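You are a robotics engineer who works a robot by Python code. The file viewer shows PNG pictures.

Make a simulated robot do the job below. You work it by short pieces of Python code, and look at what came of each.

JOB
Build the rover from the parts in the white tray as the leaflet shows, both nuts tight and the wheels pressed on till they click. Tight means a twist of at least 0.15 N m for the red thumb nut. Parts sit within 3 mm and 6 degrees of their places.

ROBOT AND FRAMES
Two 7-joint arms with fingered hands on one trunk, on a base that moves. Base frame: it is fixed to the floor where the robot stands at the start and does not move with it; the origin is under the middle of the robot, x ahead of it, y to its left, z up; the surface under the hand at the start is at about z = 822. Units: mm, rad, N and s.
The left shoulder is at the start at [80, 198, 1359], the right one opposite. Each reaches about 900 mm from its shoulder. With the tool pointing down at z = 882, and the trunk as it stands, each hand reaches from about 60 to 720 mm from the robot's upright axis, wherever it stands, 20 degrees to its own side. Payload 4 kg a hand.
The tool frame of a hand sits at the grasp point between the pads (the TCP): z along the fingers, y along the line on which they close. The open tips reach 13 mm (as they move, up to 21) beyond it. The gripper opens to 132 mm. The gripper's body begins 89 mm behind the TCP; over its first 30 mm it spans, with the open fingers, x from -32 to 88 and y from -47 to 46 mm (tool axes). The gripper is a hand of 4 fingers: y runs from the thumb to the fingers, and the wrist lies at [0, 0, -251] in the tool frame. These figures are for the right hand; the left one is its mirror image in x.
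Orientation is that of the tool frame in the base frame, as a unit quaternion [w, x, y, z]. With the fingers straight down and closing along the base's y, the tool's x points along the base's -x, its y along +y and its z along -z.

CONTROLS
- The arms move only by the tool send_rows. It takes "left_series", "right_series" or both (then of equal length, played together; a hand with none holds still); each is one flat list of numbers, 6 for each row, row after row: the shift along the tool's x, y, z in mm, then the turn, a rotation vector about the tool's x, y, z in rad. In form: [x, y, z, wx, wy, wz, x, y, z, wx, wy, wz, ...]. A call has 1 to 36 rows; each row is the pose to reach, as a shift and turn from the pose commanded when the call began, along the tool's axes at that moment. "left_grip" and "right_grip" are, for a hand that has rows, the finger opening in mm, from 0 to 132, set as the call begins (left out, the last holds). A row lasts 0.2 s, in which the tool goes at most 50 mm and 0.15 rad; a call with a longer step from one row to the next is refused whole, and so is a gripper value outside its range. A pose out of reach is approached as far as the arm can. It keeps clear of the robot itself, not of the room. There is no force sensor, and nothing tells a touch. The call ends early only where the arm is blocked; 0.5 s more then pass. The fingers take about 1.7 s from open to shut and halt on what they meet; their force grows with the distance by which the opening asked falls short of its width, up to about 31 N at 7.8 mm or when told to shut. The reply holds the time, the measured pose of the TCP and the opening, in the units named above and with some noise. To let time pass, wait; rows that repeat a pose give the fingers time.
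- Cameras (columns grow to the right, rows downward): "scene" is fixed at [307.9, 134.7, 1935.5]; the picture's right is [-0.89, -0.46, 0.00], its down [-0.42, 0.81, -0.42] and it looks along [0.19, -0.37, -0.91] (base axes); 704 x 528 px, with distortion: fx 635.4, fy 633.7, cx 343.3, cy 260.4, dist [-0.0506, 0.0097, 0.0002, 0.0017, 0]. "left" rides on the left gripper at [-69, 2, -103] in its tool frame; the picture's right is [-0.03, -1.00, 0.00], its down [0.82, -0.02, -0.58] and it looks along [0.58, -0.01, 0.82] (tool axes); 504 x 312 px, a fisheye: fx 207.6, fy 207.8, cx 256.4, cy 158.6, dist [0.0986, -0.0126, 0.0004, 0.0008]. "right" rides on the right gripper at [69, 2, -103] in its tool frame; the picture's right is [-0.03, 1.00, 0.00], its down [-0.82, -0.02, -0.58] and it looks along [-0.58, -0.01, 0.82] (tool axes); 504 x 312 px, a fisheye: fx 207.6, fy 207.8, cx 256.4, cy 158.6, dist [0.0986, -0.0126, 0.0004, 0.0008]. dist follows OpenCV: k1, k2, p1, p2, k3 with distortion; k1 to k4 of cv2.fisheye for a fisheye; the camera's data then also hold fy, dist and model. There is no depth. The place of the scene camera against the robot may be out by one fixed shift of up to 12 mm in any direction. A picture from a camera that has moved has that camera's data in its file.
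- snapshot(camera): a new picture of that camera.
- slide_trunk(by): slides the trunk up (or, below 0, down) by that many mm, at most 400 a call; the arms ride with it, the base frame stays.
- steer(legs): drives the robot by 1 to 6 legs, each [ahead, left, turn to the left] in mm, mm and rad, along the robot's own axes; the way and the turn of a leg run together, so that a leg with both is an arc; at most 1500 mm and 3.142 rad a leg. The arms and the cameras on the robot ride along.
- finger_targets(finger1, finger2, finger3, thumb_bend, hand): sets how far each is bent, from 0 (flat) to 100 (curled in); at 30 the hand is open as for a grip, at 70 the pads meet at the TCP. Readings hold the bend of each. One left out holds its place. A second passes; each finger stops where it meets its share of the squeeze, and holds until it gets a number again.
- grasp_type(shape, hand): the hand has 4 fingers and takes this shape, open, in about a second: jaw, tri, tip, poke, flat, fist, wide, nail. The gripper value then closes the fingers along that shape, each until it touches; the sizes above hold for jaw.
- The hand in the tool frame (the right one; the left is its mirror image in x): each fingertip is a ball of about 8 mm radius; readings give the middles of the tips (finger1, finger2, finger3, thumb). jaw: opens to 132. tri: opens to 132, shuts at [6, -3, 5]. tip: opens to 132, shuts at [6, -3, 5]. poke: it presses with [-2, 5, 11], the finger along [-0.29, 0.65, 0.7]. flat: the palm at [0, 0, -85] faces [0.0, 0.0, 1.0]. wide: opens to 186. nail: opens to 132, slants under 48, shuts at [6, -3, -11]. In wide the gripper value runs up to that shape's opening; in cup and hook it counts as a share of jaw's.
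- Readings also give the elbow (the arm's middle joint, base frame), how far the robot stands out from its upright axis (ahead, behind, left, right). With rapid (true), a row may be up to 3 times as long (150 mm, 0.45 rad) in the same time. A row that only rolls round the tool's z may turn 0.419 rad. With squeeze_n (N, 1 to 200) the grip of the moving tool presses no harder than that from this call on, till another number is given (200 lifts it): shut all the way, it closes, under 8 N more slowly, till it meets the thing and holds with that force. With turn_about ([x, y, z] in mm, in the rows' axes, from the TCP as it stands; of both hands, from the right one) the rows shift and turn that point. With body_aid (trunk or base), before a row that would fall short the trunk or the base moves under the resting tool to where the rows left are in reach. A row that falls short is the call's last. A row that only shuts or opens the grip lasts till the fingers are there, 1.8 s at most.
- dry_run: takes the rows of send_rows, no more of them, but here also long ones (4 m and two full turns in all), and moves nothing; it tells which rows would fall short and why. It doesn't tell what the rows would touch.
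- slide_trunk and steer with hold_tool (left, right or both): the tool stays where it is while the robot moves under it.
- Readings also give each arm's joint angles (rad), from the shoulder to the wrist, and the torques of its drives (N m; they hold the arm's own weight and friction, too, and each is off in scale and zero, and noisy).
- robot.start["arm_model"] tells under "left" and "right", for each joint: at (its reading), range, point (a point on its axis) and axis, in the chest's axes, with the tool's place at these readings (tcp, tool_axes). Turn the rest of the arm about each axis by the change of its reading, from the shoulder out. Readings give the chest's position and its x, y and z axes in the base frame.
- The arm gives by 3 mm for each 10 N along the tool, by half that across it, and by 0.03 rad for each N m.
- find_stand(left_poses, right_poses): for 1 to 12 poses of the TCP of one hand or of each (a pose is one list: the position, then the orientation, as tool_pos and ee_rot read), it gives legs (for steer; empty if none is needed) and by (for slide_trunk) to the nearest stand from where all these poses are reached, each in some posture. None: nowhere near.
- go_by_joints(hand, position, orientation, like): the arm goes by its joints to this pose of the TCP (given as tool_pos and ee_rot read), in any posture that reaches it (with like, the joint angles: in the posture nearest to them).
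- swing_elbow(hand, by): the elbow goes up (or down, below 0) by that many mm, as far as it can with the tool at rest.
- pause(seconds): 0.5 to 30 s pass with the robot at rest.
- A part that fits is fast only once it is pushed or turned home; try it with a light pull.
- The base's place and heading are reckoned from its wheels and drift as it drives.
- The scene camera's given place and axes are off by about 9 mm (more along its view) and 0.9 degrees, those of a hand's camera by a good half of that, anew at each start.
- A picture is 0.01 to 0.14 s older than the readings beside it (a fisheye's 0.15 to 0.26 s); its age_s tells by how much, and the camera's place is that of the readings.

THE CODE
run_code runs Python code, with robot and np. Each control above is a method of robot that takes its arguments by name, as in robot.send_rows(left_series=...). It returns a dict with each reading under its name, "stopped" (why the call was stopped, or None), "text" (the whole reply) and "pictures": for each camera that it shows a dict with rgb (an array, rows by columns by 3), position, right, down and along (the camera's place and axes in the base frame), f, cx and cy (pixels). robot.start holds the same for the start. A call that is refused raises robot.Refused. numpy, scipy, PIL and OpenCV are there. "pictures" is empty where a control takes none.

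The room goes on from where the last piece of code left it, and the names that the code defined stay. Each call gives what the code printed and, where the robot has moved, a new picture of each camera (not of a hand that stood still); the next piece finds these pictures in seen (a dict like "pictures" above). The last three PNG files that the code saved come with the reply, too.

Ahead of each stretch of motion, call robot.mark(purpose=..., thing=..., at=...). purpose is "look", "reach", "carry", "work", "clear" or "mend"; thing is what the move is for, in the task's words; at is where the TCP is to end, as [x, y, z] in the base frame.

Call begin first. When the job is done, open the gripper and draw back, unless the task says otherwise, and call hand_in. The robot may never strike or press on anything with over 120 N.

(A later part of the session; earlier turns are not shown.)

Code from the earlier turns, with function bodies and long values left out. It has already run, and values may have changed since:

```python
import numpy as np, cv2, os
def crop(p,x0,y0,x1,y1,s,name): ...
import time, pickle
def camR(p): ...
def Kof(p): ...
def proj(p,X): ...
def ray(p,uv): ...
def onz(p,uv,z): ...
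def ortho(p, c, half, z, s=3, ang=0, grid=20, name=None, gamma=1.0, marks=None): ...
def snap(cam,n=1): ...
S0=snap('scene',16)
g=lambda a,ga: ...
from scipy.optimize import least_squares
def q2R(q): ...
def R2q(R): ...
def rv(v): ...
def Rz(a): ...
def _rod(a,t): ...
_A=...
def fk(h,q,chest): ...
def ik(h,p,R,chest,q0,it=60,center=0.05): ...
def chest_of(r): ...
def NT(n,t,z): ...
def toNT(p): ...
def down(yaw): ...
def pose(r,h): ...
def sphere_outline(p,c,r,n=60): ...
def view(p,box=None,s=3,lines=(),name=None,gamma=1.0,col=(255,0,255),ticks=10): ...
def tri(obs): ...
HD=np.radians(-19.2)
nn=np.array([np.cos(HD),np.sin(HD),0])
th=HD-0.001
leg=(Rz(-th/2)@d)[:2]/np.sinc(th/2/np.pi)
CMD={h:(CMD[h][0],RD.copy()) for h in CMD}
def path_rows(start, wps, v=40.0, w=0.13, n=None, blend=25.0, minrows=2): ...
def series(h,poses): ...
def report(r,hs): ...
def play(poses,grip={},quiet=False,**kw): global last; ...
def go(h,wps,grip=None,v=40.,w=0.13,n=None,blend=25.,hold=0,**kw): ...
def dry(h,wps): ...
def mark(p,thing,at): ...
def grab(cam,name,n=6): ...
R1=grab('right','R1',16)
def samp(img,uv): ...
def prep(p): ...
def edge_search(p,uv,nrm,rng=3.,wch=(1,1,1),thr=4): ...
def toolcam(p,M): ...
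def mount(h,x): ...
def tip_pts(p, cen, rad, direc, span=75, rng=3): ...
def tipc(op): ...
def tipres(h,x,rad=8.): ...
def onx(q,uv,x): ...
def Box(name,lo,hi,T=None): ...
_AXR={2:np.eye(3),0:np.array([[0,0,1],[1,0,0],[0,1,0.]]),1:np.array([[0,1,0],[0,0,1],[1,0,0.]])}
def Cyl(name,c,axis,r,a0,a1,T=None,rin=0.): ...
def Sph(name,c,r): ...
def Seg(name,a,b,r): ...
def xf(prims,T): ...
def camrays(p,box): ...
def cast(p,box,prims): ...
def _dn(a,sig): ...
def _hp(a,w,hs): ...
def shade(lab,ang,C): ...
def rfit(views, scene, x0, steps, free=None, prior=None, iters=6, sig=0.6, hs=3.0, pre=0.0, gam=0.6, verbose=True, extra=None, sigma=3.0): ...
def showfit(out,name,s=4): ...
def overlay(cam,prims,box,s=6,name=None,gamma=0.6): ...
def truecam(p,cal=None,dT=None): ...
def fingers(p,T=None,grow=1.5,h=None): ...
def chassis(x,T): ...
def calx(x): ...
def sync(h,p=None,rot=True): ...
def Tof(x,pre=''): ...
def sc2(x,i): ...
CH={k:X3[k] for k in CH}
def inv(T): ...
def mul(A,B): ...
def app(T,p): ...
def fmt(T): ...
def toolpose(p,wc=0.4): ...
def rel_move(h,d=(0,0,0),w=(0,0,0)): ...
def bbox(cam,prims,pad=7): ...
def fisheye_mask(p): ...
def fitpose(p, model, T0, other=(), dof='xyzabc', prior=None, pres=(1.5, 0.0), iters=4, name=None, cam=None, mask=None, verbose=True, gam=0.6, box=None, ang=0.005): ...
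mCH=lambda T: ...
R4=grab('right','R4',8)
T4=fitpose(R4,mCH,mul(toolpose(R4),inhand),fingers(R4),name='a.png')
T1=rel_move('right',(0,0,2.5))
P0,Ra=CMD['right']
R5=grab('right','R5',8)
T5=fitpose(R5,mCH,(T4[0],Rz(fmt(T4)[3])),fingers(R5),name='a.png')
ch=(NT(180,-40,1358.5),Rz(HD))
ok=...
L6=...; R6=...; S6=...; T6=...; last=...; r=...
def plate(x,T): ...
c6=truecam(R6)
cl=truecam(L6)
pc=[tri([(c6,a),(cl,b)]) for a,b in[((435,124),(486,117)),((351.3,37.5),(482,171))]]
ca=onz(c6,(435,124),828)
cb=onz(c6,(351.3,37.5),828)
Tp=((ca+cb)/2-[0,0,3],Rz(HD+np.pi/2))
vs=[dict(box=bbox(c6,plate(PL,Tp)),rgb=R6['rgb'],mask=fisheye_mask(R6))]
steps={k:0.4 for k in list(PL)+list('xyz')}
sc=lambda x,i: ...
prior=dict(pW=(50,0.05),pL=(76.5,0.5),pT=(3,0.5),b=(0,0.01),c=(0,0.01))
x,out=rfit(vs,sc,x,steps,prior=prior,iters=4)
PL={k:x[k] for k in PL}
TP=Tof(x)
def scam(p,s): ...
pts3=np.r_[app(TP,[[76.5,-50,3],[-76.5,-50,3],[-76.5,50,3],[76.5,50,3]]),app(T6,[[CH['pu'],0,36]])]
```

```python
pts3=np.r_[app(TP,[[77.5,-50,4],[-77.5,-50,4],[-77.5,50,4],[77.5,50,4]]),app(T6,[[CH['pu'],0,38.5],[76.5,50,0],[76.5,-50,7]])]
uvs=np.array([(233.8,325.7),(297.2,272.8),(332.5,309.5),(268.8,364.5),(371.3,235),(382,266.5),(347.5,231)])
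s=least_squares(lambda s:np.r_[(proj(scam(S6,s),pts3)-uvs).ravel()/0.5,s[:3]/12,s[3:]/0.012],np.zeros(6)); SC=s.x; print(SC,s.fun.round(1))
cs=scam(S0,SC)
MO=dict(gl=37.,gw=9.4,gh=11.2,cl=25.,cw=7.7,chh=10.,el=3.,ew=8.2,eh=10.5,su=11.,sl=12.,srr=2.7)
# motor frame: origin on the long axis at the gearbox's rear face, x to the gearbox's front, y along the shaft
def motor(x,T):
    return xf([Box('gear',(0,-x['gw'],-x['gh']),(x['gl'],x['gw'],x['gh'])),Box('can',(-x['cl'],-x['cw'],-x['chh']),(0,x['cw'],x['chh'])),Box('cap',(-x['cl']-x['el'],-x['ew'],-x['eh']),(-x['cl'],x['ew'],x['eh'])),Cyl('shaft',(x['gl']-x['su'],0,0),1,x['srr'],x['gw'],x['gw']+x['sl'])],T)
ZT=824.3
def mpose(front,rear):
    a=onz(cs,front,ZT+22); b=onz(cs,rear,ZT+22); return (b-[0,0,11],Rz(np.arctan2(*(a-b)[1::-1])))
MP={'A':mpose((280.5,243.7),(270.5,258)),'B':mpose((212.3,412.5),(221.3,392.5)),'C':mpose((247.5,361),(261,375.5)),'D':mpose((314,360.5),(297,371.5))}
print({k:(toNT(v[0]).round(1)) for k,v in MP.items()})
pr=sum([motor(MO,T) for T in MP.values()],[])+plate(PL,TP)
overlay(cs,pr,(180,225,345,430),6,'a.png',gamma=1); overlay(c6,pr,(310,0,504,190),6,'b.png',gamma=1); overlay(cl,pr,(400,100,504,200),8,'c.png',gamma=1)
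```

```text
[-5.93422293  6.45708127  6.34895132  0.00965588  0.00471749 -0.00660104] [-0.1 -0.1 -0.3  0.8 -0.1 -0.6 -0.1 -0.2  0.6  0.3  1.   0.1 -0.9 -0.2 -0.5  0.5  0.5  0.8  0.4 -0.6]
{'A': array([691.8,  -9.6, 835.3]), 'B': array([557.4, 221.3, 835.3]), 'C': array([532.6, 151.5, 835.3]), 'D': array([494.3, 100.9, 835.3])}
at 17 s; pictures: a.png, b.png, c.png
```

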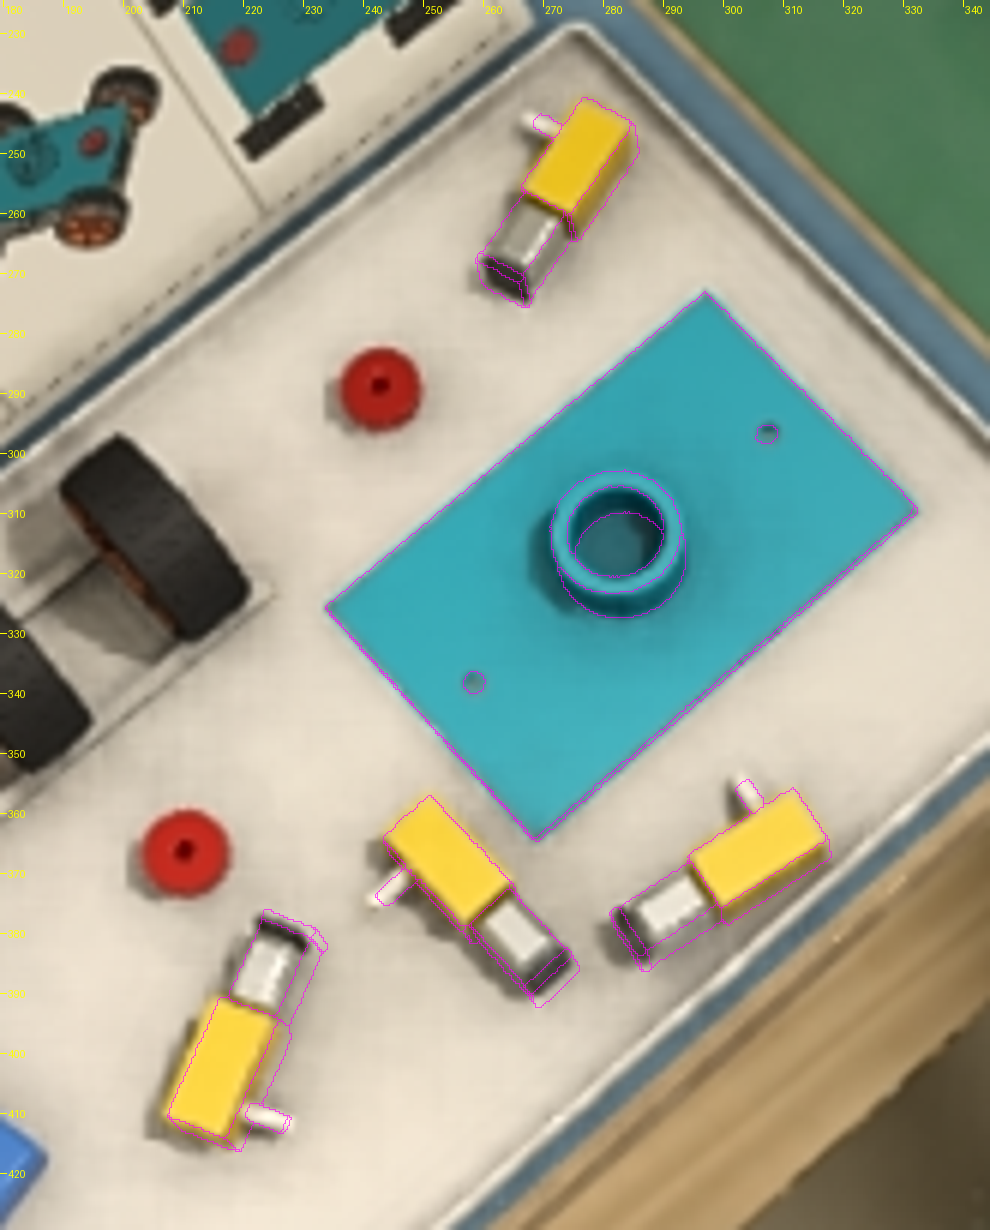

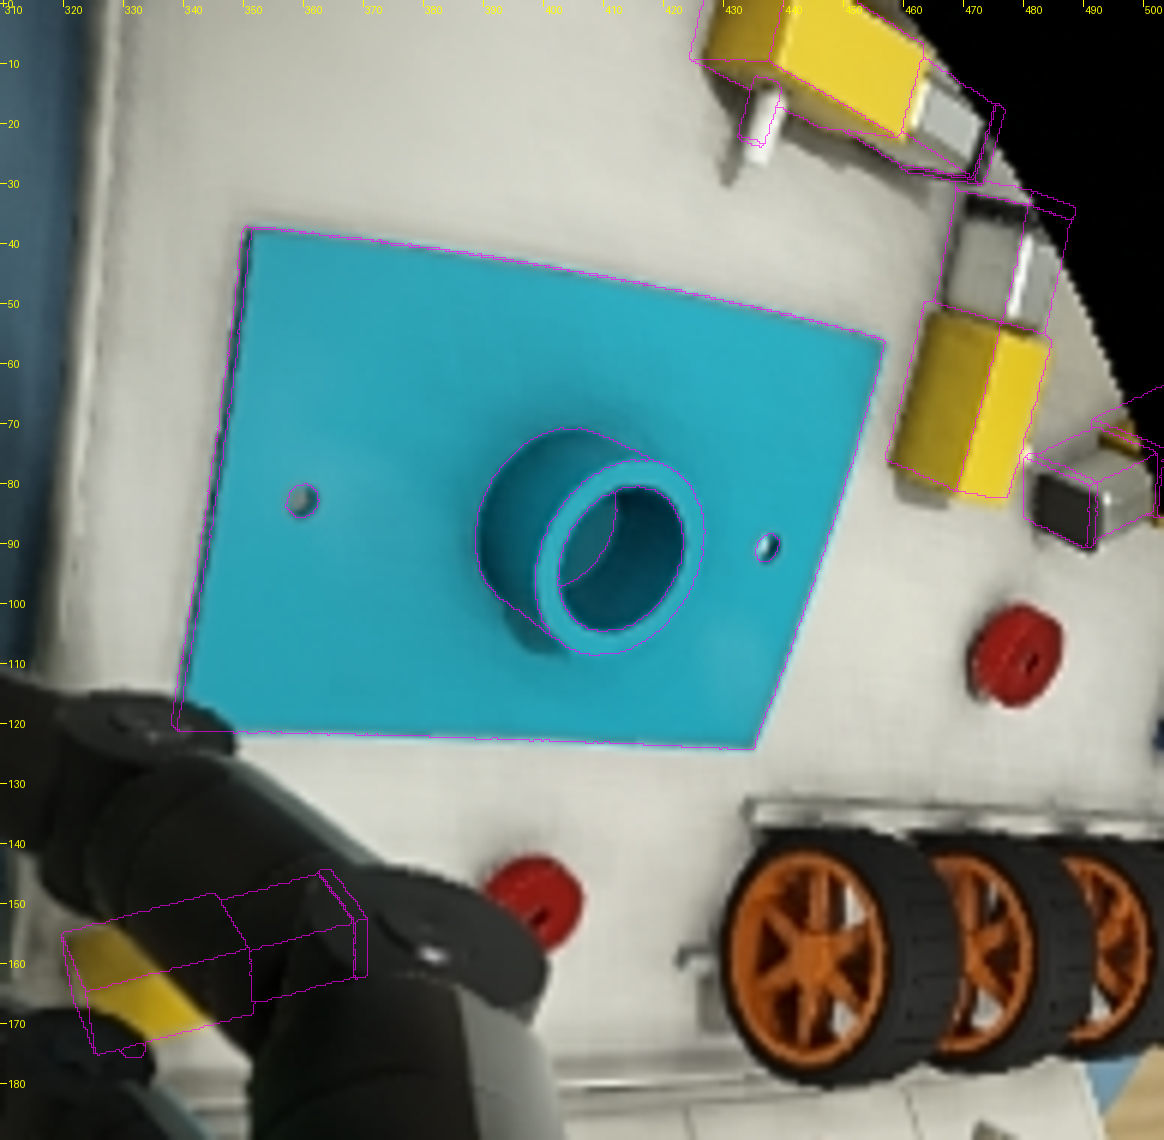

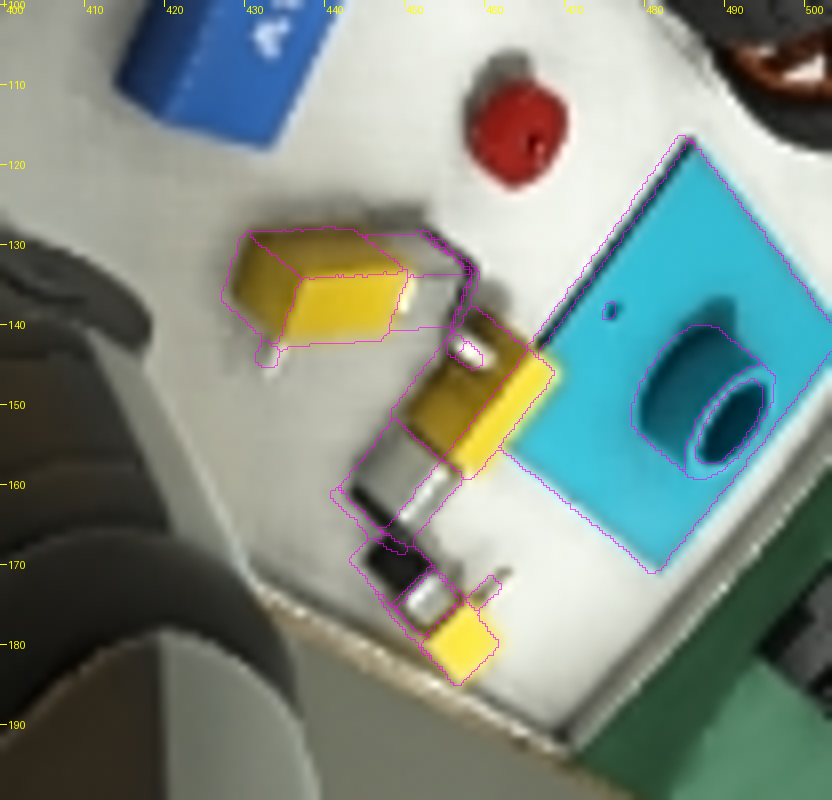

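```python
NU=dict(nr=12.5,nh=10.,ni=2.5); BA=dict(al=35.,aw=18.5,ah=20.); WH=dict(wr=33.,ww=13.,wi=24.,hb=6.,hi=2.7,hx=13.)
def nut(x,T): return xf([Cyl('nut',(0,0,0),2,x['nr'],0,x['nh'],rin=x['ni'])],T)
def battery(x,T): return xf([Box('bat',(-x['al'],-x['aw'],0),(x['al'],x['aw'],x['ah']))],T)
# wheel frame: z along the axle, pointing out of the bore (toward the rover)
def wheel(x,T): return xf([Cyl('tyre',(0,0,0),2,x['wr'],-x['ww'],x['ww'],rin=x['wi']+2.5),Cyl('rim',(0,0,0),2,x['wi']+2.5,-x['ww'],x['ww'],rin=x['wi']),Cyl('disc',(0,0,0),2,x['wi'],-x['ww']+1,-x['ww']+5),Cyl('hub',(0,0,0),2,x['hb'],-x['ww']+5,x['hx'],rin=x['hi'])],T)
x=dict(MO,**NU,**BA,**WH,zt=ZT)
for k,T in MP.items(): x[k+'x'],x[k+'y']=T[0][:2]; x[k+'a']=fmt(T)[3]
for k,uv in(('N1',(210.5,366.3)),('N2',(243,288.8))): x[k+'x'],x[k+'y']=onz(cs,uv,ZT+10)[:2]
b1=onz(cs,(156,395.5),ZT+20);b2=onz(cs,(175.5,433.5),ZT+20); x['Ex'],x['Ey']=((b1+b2)/2)[:2]; x['Ea']=np.radians(-4)
for k,uv in(('W1',(124,380.5)),('W2',(152,358)),('W3',(179.5,336.3)),('W4',(206,314.5))): x[k+'x'],x[k+'y']=onz(cs,uv,ZT+35)[:2]
x['Wz']=ZT+33; x['Wa']=HD
def WT(x,k): return (np.array([x[k+'x'],x[k+'y'],x['Wz']]),Rz(x['Wa'])@_AXR[1])
def allparts(x):
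    o=plate(PL,TP)
    for k in'ABCD': o+=motor(x,(np.array([x[k+'x'],x[k+'y'],x['zt']+x['gh']]),Rz(x[k+'a'])))
    for k in('N1','N2'): o+=nut(x,(np.array([x[k+'x'],x[k+'y'],x['zt']]),np.eye(3)))
    o+=battery(x,(np.array([x['Ex'],x['Ey'],x['zt']]),Rz(x['Ea'])))
    for k in('W1','W2','W3','W4'): o+=wheel(x,WT(x,k))
    return o
for i in range(6): x['S%d'%i]=SC[i]
for i in range(3): x['L%d'%i]=0.
vs=[dict(box=(100,232,340,442),rgb=S0['rgb']),dict(box=(330,0,504,186),rgb=R6['rgb'],mask=fisheye_mask(R6)*(1-cv2.dilate((R6['rgb'].max(2)<3).astype(np.uint8),np.ones((3,3),np.uint8)))),dict(box=(405,20,504,192),rgb=L6['rgb'],mask=fisheye_mask(L6))]
vs[0]['skip']=lambda n:n[0]=='L'; vs[1]['skip']=lambda n:n[0] in'LSE'; vs[2]['skip']=lambda n:n[0] in'SA'
fR=fingers(R6)
def sc(x,i):
    cam=[lambda:scam(S0,np.array([x['S%d'%j] for j in range(6)])),lambda:c6,lambda:truecam(L6,dT=np.array([x['L0'],x['L1'],x['L2'],0,0,0]))][i]()
    return cam,allparts(x)+(fR if i==1 else [])
steps={k:(0.012 if (k[-1]=='a' and k[0].isupper()) else 0.6) for k in x if k not in('S3','S4','S5','hi','hb','hx','wi')}
prior={k:(x[k],1.5) for k in list(MO)+list(NU)+list(BA)+list(WH)+['L0','L1','L2']}; prior.update({k:(x[k],4) for k in('S0','S1','S2')})
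t0=time.time()
x,out=rfit(vs,sc,x,steps,prior=prior,iters=3,pre=1.0,verbose=False); x,out=rfit(vs,sc,x,steps,prior=prior,iters=2); XT=x; print(time.time()-t0)
showfit(out,'a.png',3)
for k in list('ABCDE')+['N1','N2','W1','W2','W3','W4']: print(k,toNT(np.array([x[k+'x'],x[k+'y'],0]))[:2].round(1),np.degrees(x.get(k+'a',HD)-HD).round(1))
```

```text
rms [11.5, 14.0, 15.6] laststep 0.64 gl=37.46±0.099  gw=9.575±0.042  gh=10.86±0.049  cl=21.52±0.11  cw=8.725±0.075  chh=9.561±0.12  el=5.132±0.12  ew=7.366±0.073  eh=9.547±0.096  su=10.56±0.11  sl=14.33±0.2  srr=3.311±0.071  nr=12.92±0.045  nh=13.02±0.11  ni=2.127±0.2  al=34.9±0.068  aw=19.24±0.06  ah=17.42±0.12  wr=31.84±0.022  ww=12.5±0.031  zt=824.22±0.062  Ax=650.46±0.092  Ay=-235.06±0.12  Aa=-1.615±0.0031  Bx=601.47±0.066  By=26.52±0.1  Ba=1.684±0.0024  Cx=553.62±0.085  Cy=-32.15±0.063  Ca=-0.3104±0.0021  Dx=501.72±0.078  Dy=-66.12±0.099  Da=-2.093±0.0024  N1x=643.98±0.065  N1y=-6.033±0.067  N2x=667.87±0.1  N2y=-160.77±0.082  Ex=669.15±0.074  Ey=102.64±0.074  Ea=-0.09828±0.0019  W1x=757.73±0.053  W1y=87.57±0.056  W2x=737.52±0.052  W2y=31.1±0.064  W3x=716.86±0.05  W3y=-25.35±0.063  W4x=696.66±0.051  W4y=-81.23±0.05  Wz=856.29±0.042  Wa=-0.3448±0.00095  S0=-5.234±0.043  S1=5.869±0.04  S2=4.177±0.098  L0=0.3104±0.042  L1=2.101±0.096  L2=-0.338±0.063
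111.87182641029358
A [691.6  -8.1] -73.4
B [559.3 222.8] 115.7
C [533.4 151.7] 1.4
D [495.6 102.6] -100.7
E [598.2 317. ] 13.6
N1 [610.1 206.1] 0.0
N2 [683.6  67.8] 0.0
W1 [686.8 331.9] 0.0
W2 [686.3 271.9] 0.0
W3 [685.3 211.8] 0.0
W4 [684.6 152.4] 0.0
at 17 s; pictures: a.png
```

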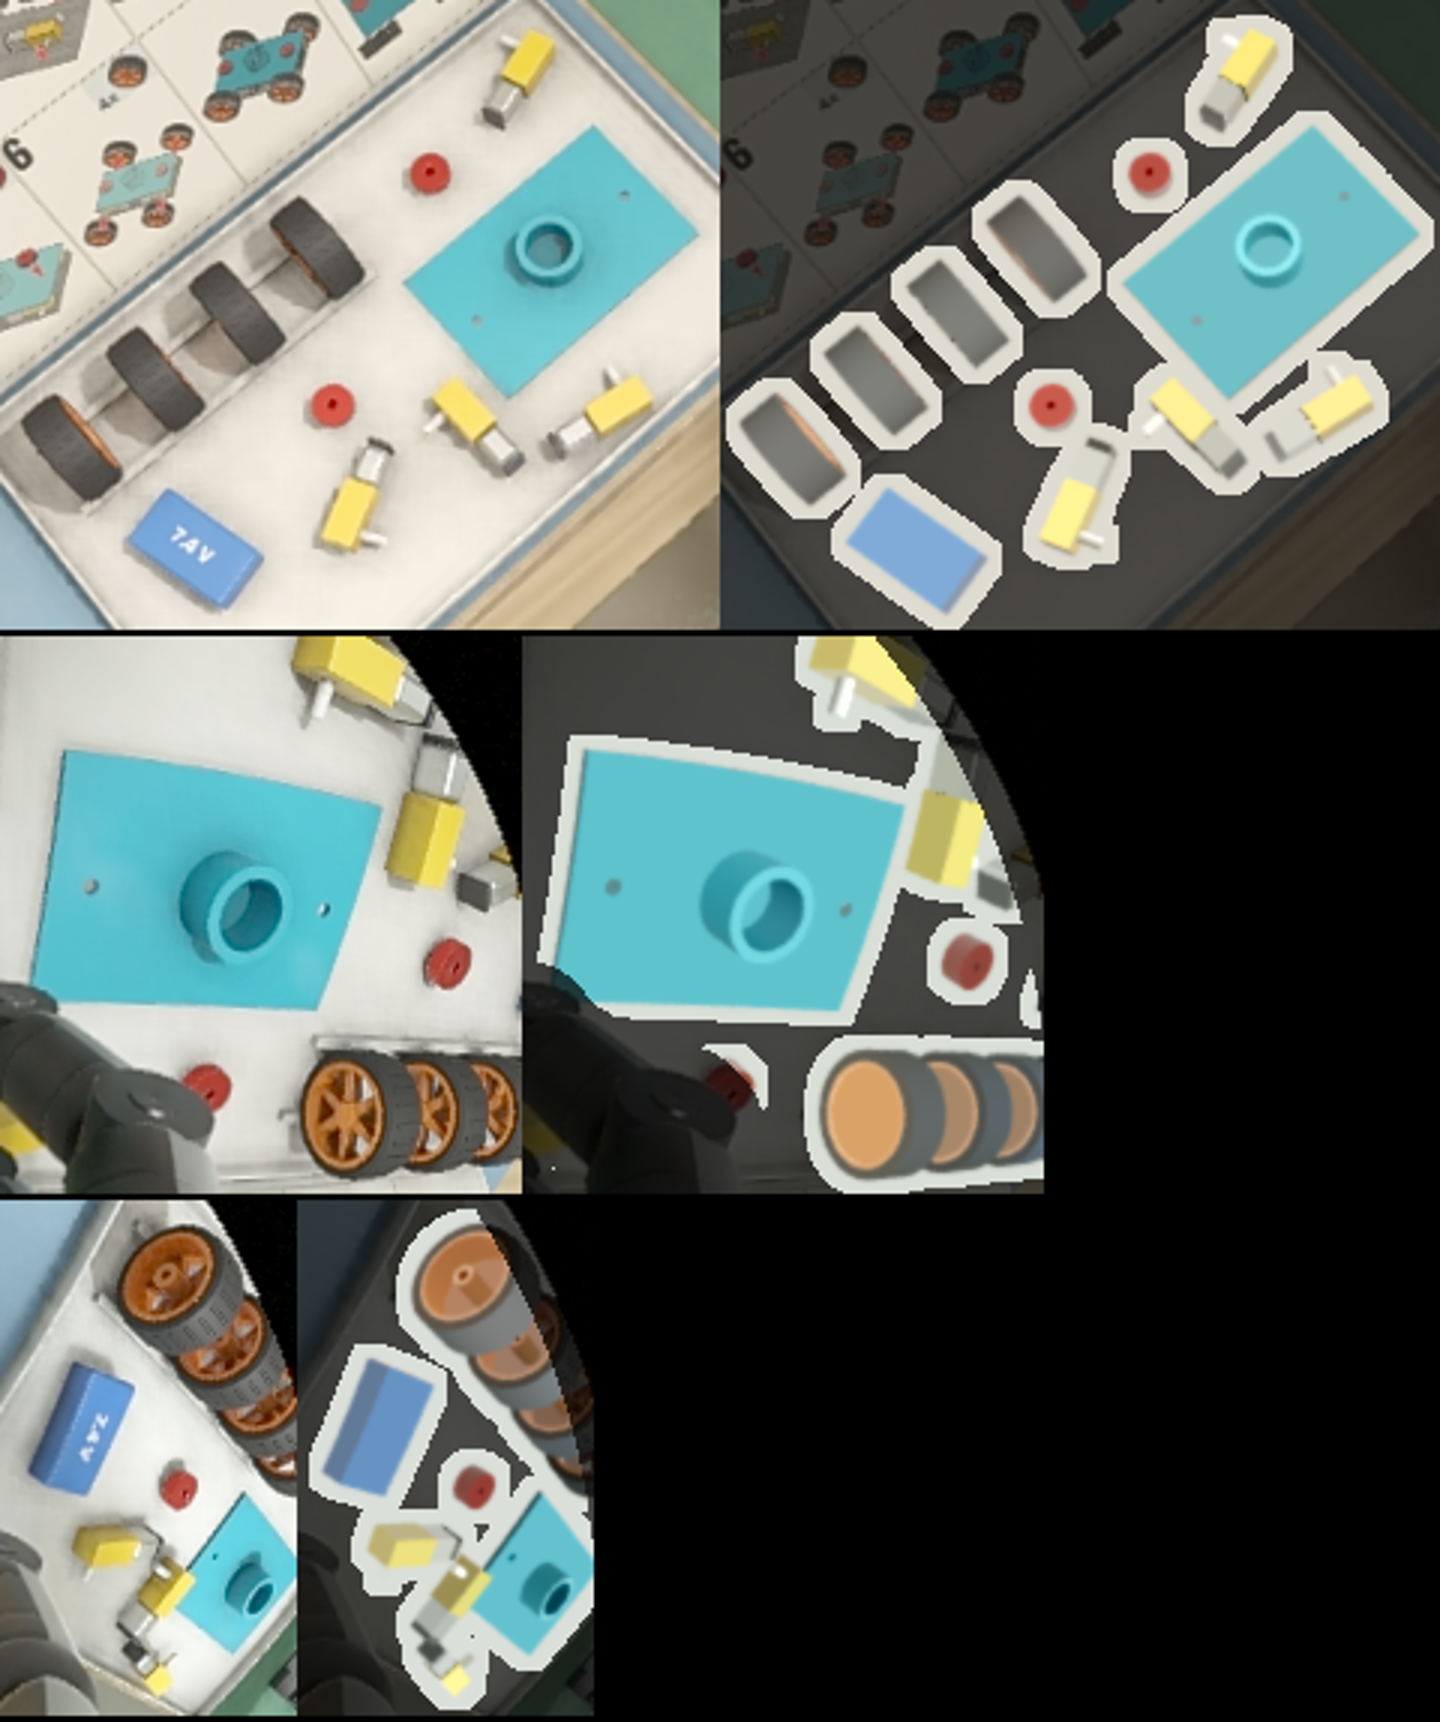

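```python
SC=np.array([XT['S%d'%j] for j in range(6)]); cs=scam(S0,SC); c1=truecam(R1); c4=truecam(R4)
MO={k:XT[k] for k in MO}; NU={k:XT[k] for k in NU}; BA={k:XT[k] for k in BA}; WH={k:XT[k] for k in WH}; ZT=XT['zt']
for a,b in[((219,232),(434,257)),((243,214),(414.5,260)),((142.5,256),(473,277))]:
    X,e=tri([(cs,a),(c1,b)]); print('leaf',toNT(X).round(1),e)
X,e=tri([(cs,(369,323.5)),(cl,(469,192))]); print('rim corner',toNT(X),e)
for z in(832,836,840,844):
    print(z,[toNT(onz(cs,uv,z))[:2].round(1) for uv in[(320,272.5),(340,351.5),(230,261),(140,440)]],'R4 right rim',toNT(onz(c4,(425,95),z))[:2].round(1),'R6 right rim',toNT(onz(c6,(324,60),z))[:2].round(1),'R4 far',toNT(onz(c4,(450,224.5),z))[:2].round(1),'L6 left',toNT(onz(cl,(430,46),z))[:2].round(1))
print('leaflet bottom',toNT(onz(cs,(268,226),823)),toNT(onz(cs,(92,369),823)))
view(S6,(300,90,540,290),6,name='a.png'); view(R6,(380,150,504,312),7,name='b.png')
```

```text
leaf [785.5  32.4 878.5] [array([0. , 0.1]), array([-0. ,  0.1])]
leaf [783.6 -24.8 879.5] [array([-0. , -0.1]), array([ 0.1, -0.1])]
leaf [816.8 169.3 929.8] [array([-0.1, -0.3]), array([ 0.1, -0.2])]
rim corner [474.02470418 -56.90993869 829.16044276] [array([0., 0.]), array([ 0., -0.])]
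832 [array([609.9, -60.6]), array([471.9,  18.7]), array([746.6,  47.6]), array([594.5, 374.8])] R4 right rim [573.7 -56.6] R6 right rim [565.7 -58.3] R4 far [741.   80.2] L6 left [660.6 372.5]
836 [array([608.6, -59.5]), array([471. ,  19.4]), array([744.7,  48.3]), array([593.2, 374.3])] R4 right rim [572.6 -60.4] R6 right rim [565.  -59.5] R4 far [734.4  71.9] L6 left [659.3 375.9]
840 [array([607.2, -58.5]), array([470.2,  20.2]), array([742.9,  49. ]), array([591.9, 373.7])] R4 right rim [571.4 -64.2] R6 right rim [564.4 -60.7] R4 far [727.8  63.7] L6 left [658.  379.2]
844 [array([605.9, -57.4]), array([469.4,  21. ]), array([741.1,  49.6]), array([590.6, 373.2])] R4 right rim [570.2 -68. ] R6 right rim [563.8 -61.9] R4 far [721.2  55.5] L6 left [656.6 382.6]
leaflet bottom [757.30374057 -56.75675605 823.        ] [758.9091902  364.38825893 823.        ]
at 17 s; pictures: a.png, b.png
```

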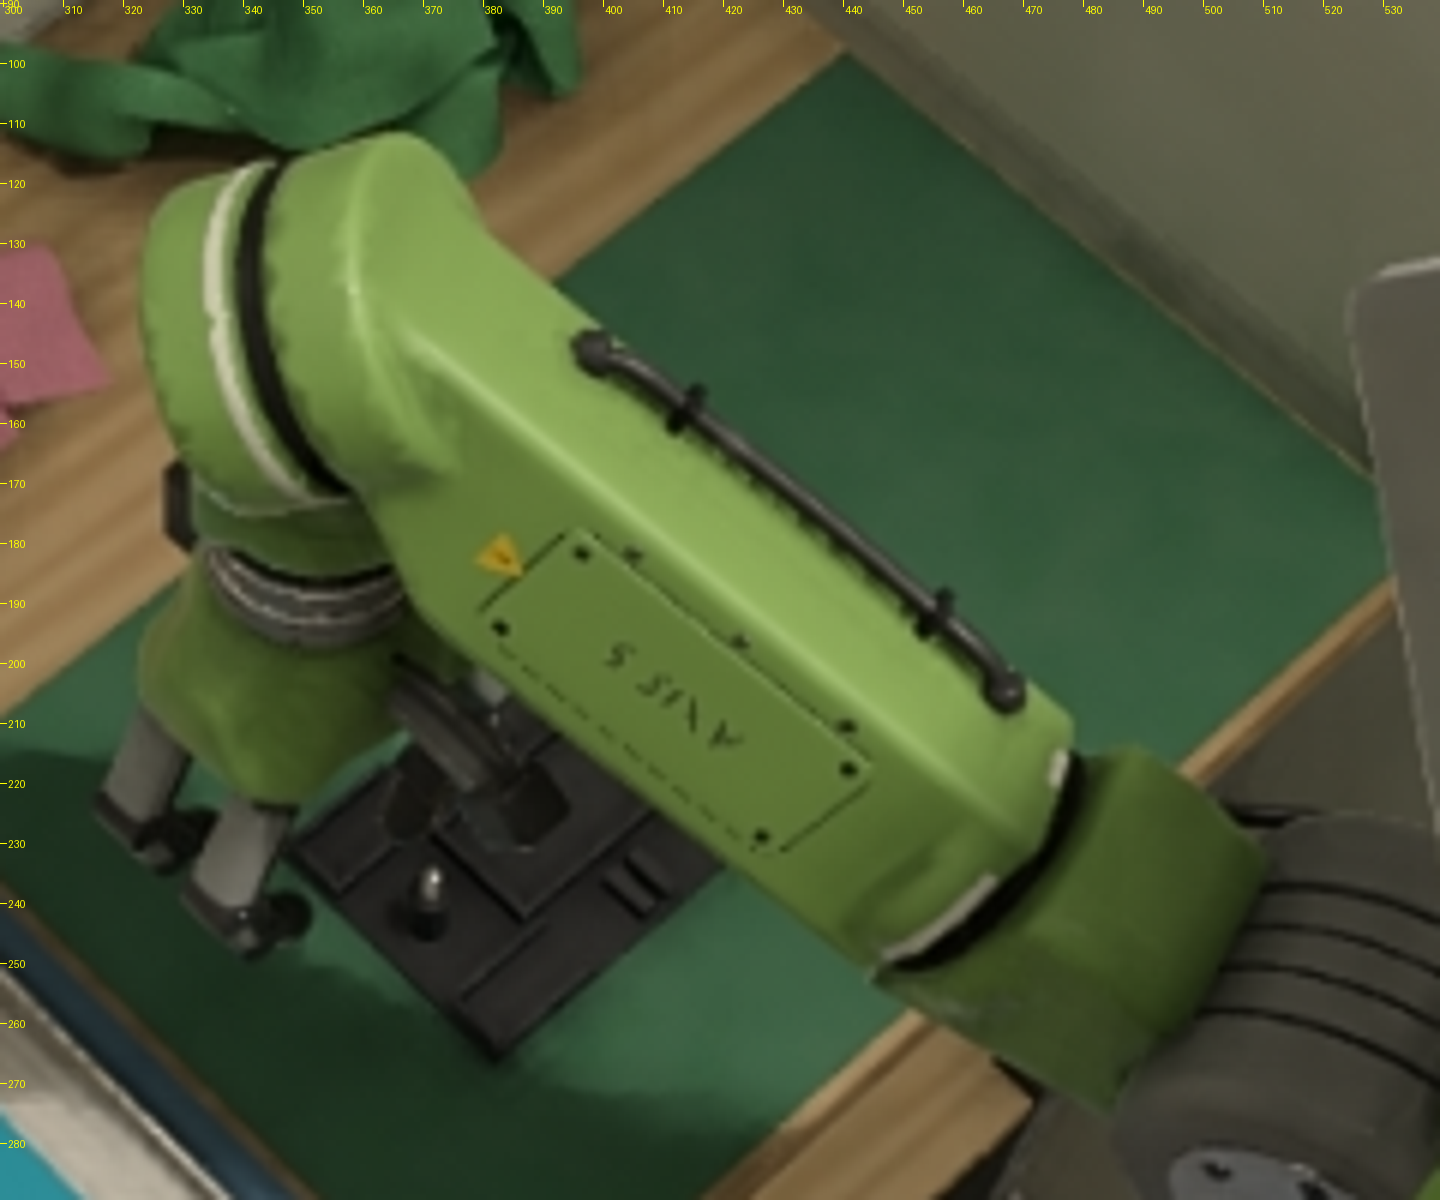

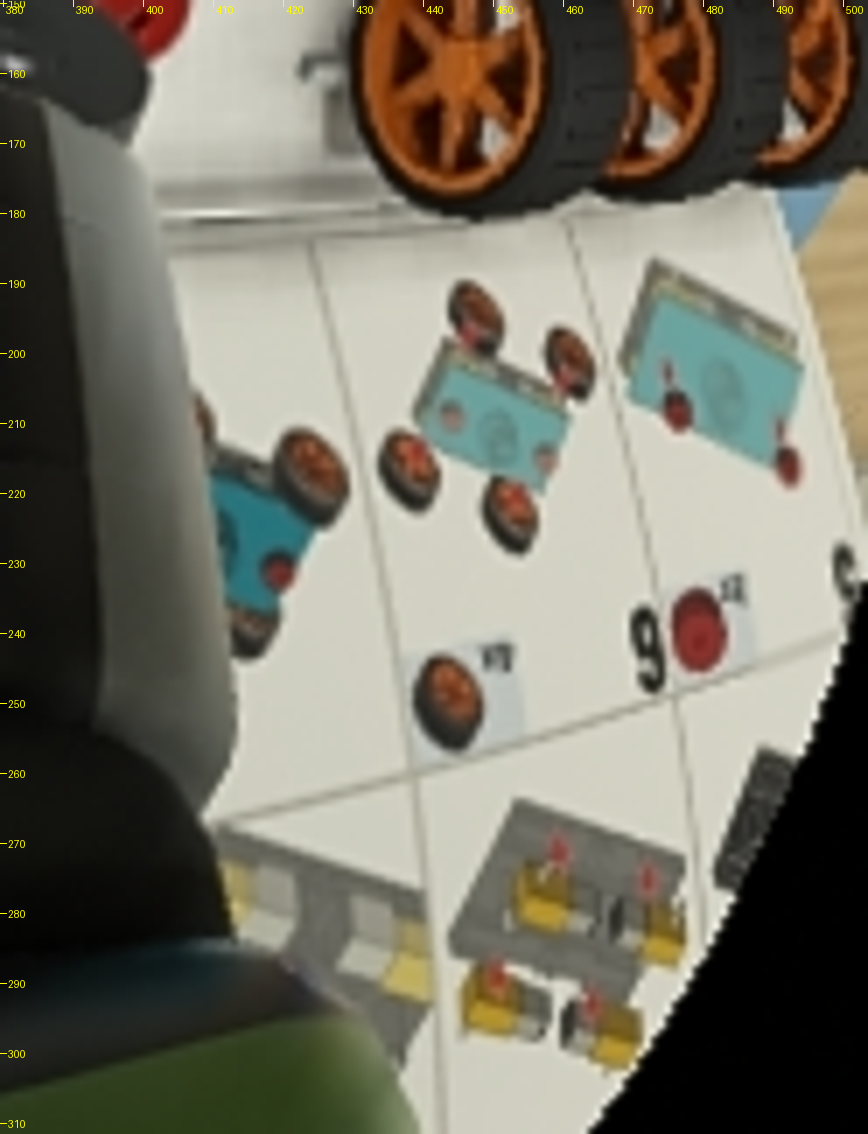

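```python
for k in'ABCD': MP[k]=(np.array([XT[k+'x'],XT[k+'y'],ZT+11]),Rz(XT[k+'a']))
TC=(np.r_[T6[0][:2],822.3],Rz(fmt(T6)[3]))
CHEST=chest_of(last)
def cols(x,z): x=np.array(x,float); z=np.array(z,float); x/=np.linalg.norm(x); z/=np.linalg.norm(z); return np.stack([x,np.cross(z,x),z],1)
def slot(a,b,Tch=None):
    # motor pose in the pocket at end a, side b of the chassis
    R=np.stack([[a,0,0],[0,b,0],[0,0,a*b]],1).astype(float)
    return mul(Tch or TC,(np.array([a*(CH['L']-CH['wt']-0.6-37.2),b*(CH['W']-CH['pw']/2),CH['T']+11]),R))
def simulate(h,q,start,wps,n=None,chest=None):
    ps=path_rows(start,wps,n=n); qs=[np.array(q,float)]; worst=0
    for P,R in ps:
        q,e,ea=ik(h,P,R,chest or CHEST,q,it=12,center=0.02); qs.append(q); worst=max(worst,e,ea*200)
    qs=np.array(qs); lo,hi=_A[h]['rng'].T
    return qs,worst,np.minimum(qs-lo,hi-qs).min(0)
qR=np.array(last['right_joint angles']); qL=np.array(last['left_joint angles'])
for h,q0,zs in(('right',qR,1),('left',np.array([0.16,-0.13,0.24,1.77,0.93,-2.42,2.34]),-1)):
    for zc in(1000,1100):
      for n_ in(500,600):
        st0=(NT(n_,-40-zs*100,zc),down(HD)); q,_,_=ik(h,*st0,CHEST,q0,it=100)
        R1_=rv(nn*zs*np.pi/2)@down(HD)
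        qs,wst,mg=simulate(h,q,st0,[(NT(n_,-40,zc),R1_)])
        print(h,zc,n_,toNT(R1_[:,2]).round(1),qs[0].round(2),qs[-1].round(2),round(wst,1))
```

```text
right 1000 500 [ 0.  1. -0.] [-0.37 -1.04  1.56  1.51  1.93  2.77  0.72] [ 0.43 -0.02 -0.33  2.26  2.86  2.86  0.38] 129.3
right 1000 600 [ 0.  1. -0.] [-0.27 -0.58  1.52  1.09  1.95  2.75  0.64] [ 0.24  0.33 -0.32  2.37  2.86  2.86  0.88] 152.3
right 1100 500 [ 0.  1. -0.] [-0.36 -1.15  1.66  1.61  1.8   2.86  0.58] [ 0.43  0.02 -0.27  2.47  2.86  2.86  0.68] 160.6
right 1100 600 [ 0.  1. -0.] [-0.27 -0.66  1.66  1.01  1.8   2.86  0.49] [ 0.23  0.34 -0.1   2.37  2.86  2.86  1.15] 162.7
left 1000 500 [-0. -1. -0.] [-0.4  -1.15  1.66  1.4   1.03 -2.56  3.  ] [ 0.21 -0.4   0.21  1.77  2.36 -2.21  2.37] 9.7
left 1000 600 [-0. -1. -0.] [-0.29 -0.61  1.57  1.04  1.14 -2.69  3.  ] [ 0.15  0.1  -0.21  1.72  2.31 -2.12  2.35] 0.0
left 1100 500 [-0. -1. -0.] [-0.34 -1.15  1.66  1.6   1.26 -2.81  3.  ] [ 0.21 -0.56  0.53  1.89  2.4  -2.2   2.64] 66.4
left 1100 600 [-0. -1. -0.] [-0.27 -0.68  1.66  1.01  1.28 -2.83  3.  ] [ 0.15 -0.41  0.84  1.36  2.33 -2.11  2.52] 103.5
at 17 s; pictures: none, as the robot has not moved
```

```python
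sync('right',R6); sync('left',L6)
mMO=lambda T:motor(MO,T)
# motor in the tool frame, held by the camera-side pair on the gearbox, camera over the gearbox's front
def hold_side(h,flip=False):
    s=1 if h=='right' else -1
    R=np.diag([s,-s,-1.]) if not flip else np.diag([s,s,1.])
    return (np.array([s*18.,0,5])-R@np.array([5,0,5.5*(-1 if flip else 1)]),R)
GA=mul(MP['A'],inv(hold_side('right'))); print(toNT(GA[0]),fmt(GA))
hov=(GA[0]+[0,0,42],GA[1])
dry('right',[hov,GA])
mark('reach','motor',GA[0])
r=go('right',hov)
R7=grab('right','R7',10); c=truecam(R7)
overlay(c,mMO(MP['A'])+plate(PL,TP),(120,0,400,220),5,'a.png',gamma=0.99)
view(R4,(200,90,330,200),8,name='b.png',gamma=0.5)
```

```text
sync right [ 1.63  0.63 -0.07] [ 0.0017 -0.0003 -0.0108]
sync left [ 3.39 -0.22  0.53] [-0.0016  0.0006 -0.0066]
[687.86270554   4.38245517 845.71850155] [ 651.04   -222.08    845.72     -1.6154    0.        3.1416]
every row is in reach
right fingertips at the last pose, as now bent (base frame): [[626.0, -240.0, 841.0], [628.0, -205.0, 841.0], [676.0, -207.0, 841.0], [674.0, -243.0, 841.0]]
right NT [689.2   3.4 887.5] err [ 1.3 -0.9 -0.2] rot [ 0.003 -0.003 -0.002] open 32.1 q [-0.51  0.13  0.83  0.77  2.41  2.14 -0.53]
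t 21.7 stopped None chest z 1361.2
at 22 s; pictures: scene, right, a.png, b.png
```

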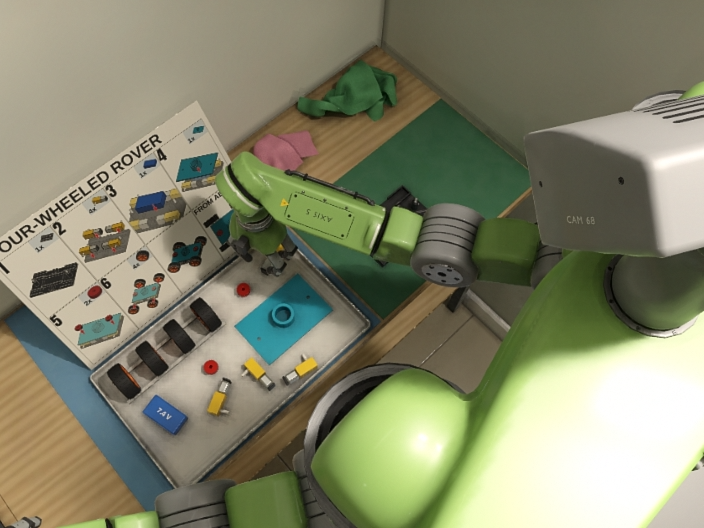

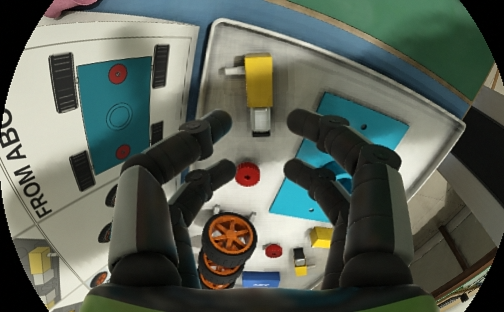

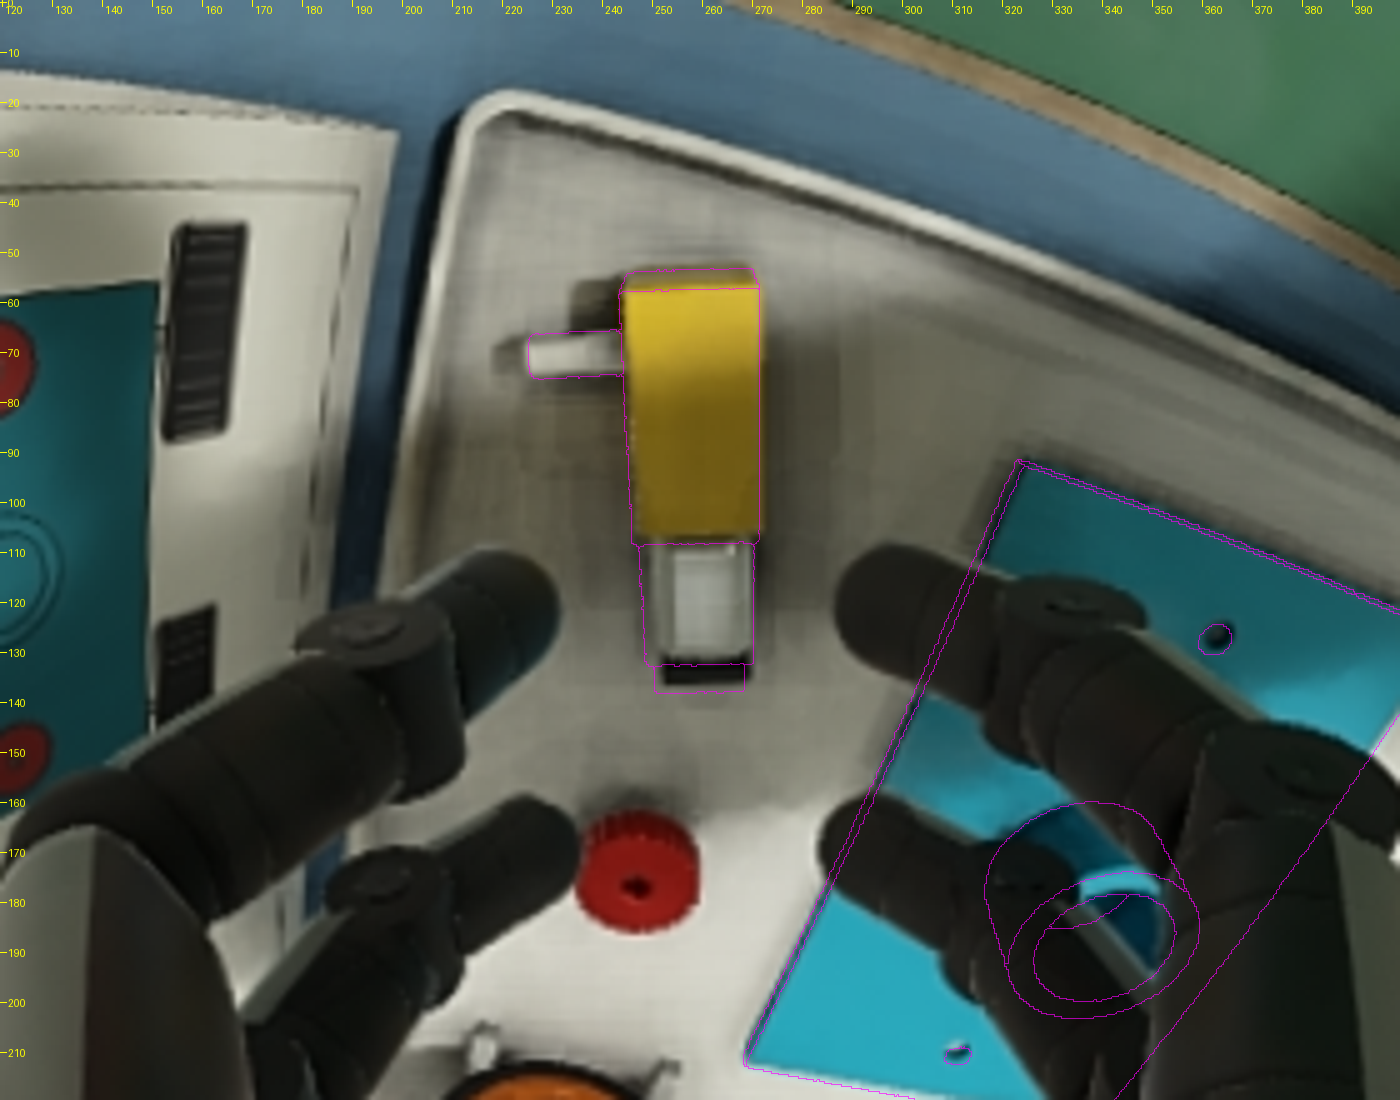

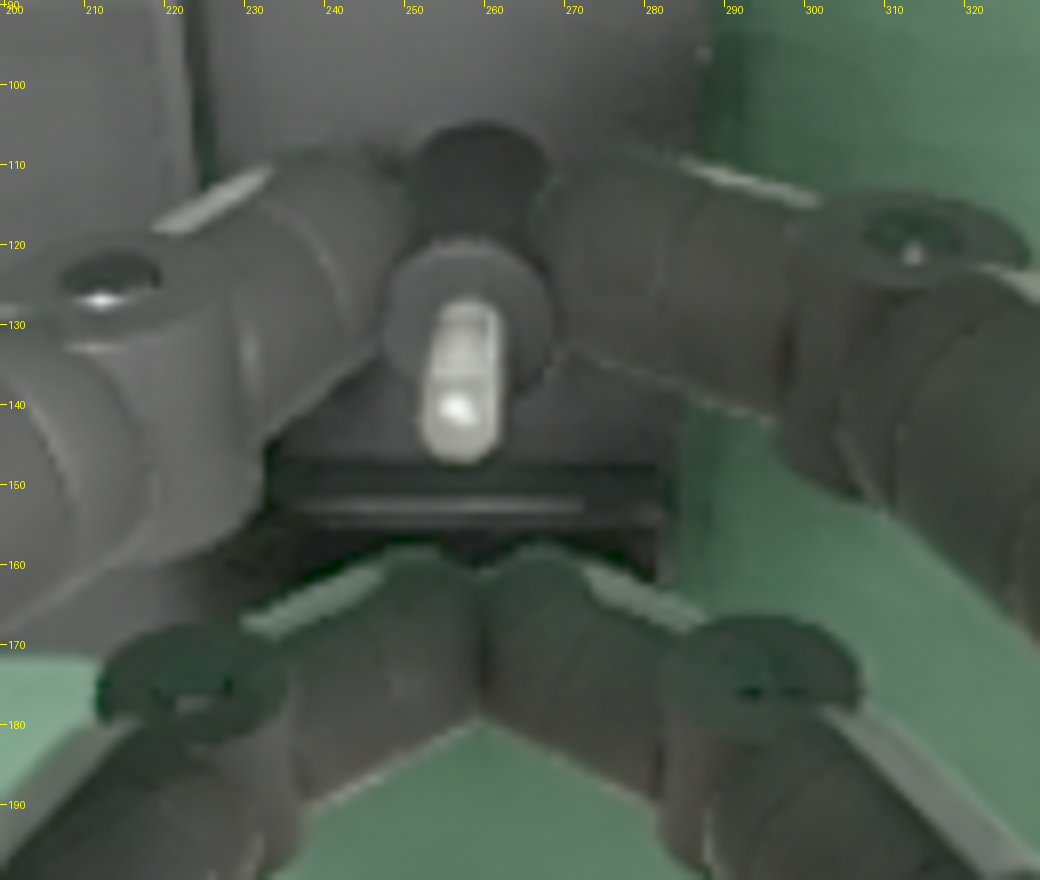

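```python
c7=truecam(R7); f7=fingers(R7)
x=dict(MO,x=MP['A'][0][0],y=MP['A'][0][1],z=MP['A'][0][2],a=XT['Aa']); x.update(cw=7.6,ew=7.6,el=4,srr=2.8,gh=11)
steps={k:0.3 for k in list(MO)+list('xyz')}; steps['a']=0.008
prior={k:(x[k],1.) for k in MO}; prior.update(gh=(11,0.2),z=(x['z'],0.7),gl=(37.2,0.3))
x,out=rfit([dict(box=(216,44,280,146),rgb=R7['rgb'])],lambda x,i:(c7,motor(x,Tof(x))+f7),x,steps,prior=prior,iters=6); showfit(out,'a.png',8)
MO={k:x[k] for k in MO}; MP['A']=Tof(x)
view(R7,(216,44,280,146),10,name='b.png'); view(R7,(0,20,200,200),6,name='c.png')
```

```text
rms [10.7] laststep 0.36 gl=36.99±0.14  gw=9.336±0.041  gh=11.09±0.17  cl=21.42±0.24  cw=7.648±0.067  chh=8.878±0.37  el=4.597±0.25  ew=7.21±0.066  eh=9.704±0.32  su=10.99±0.086  sl=15.43±0.11  srr=2.674±0.08  x=649.71±0.03  y=-236.18±0.14  z=835.40±0.23  a=-1.603±0.0014
at 22 s; pictures: a.png, b.png, c.png
```

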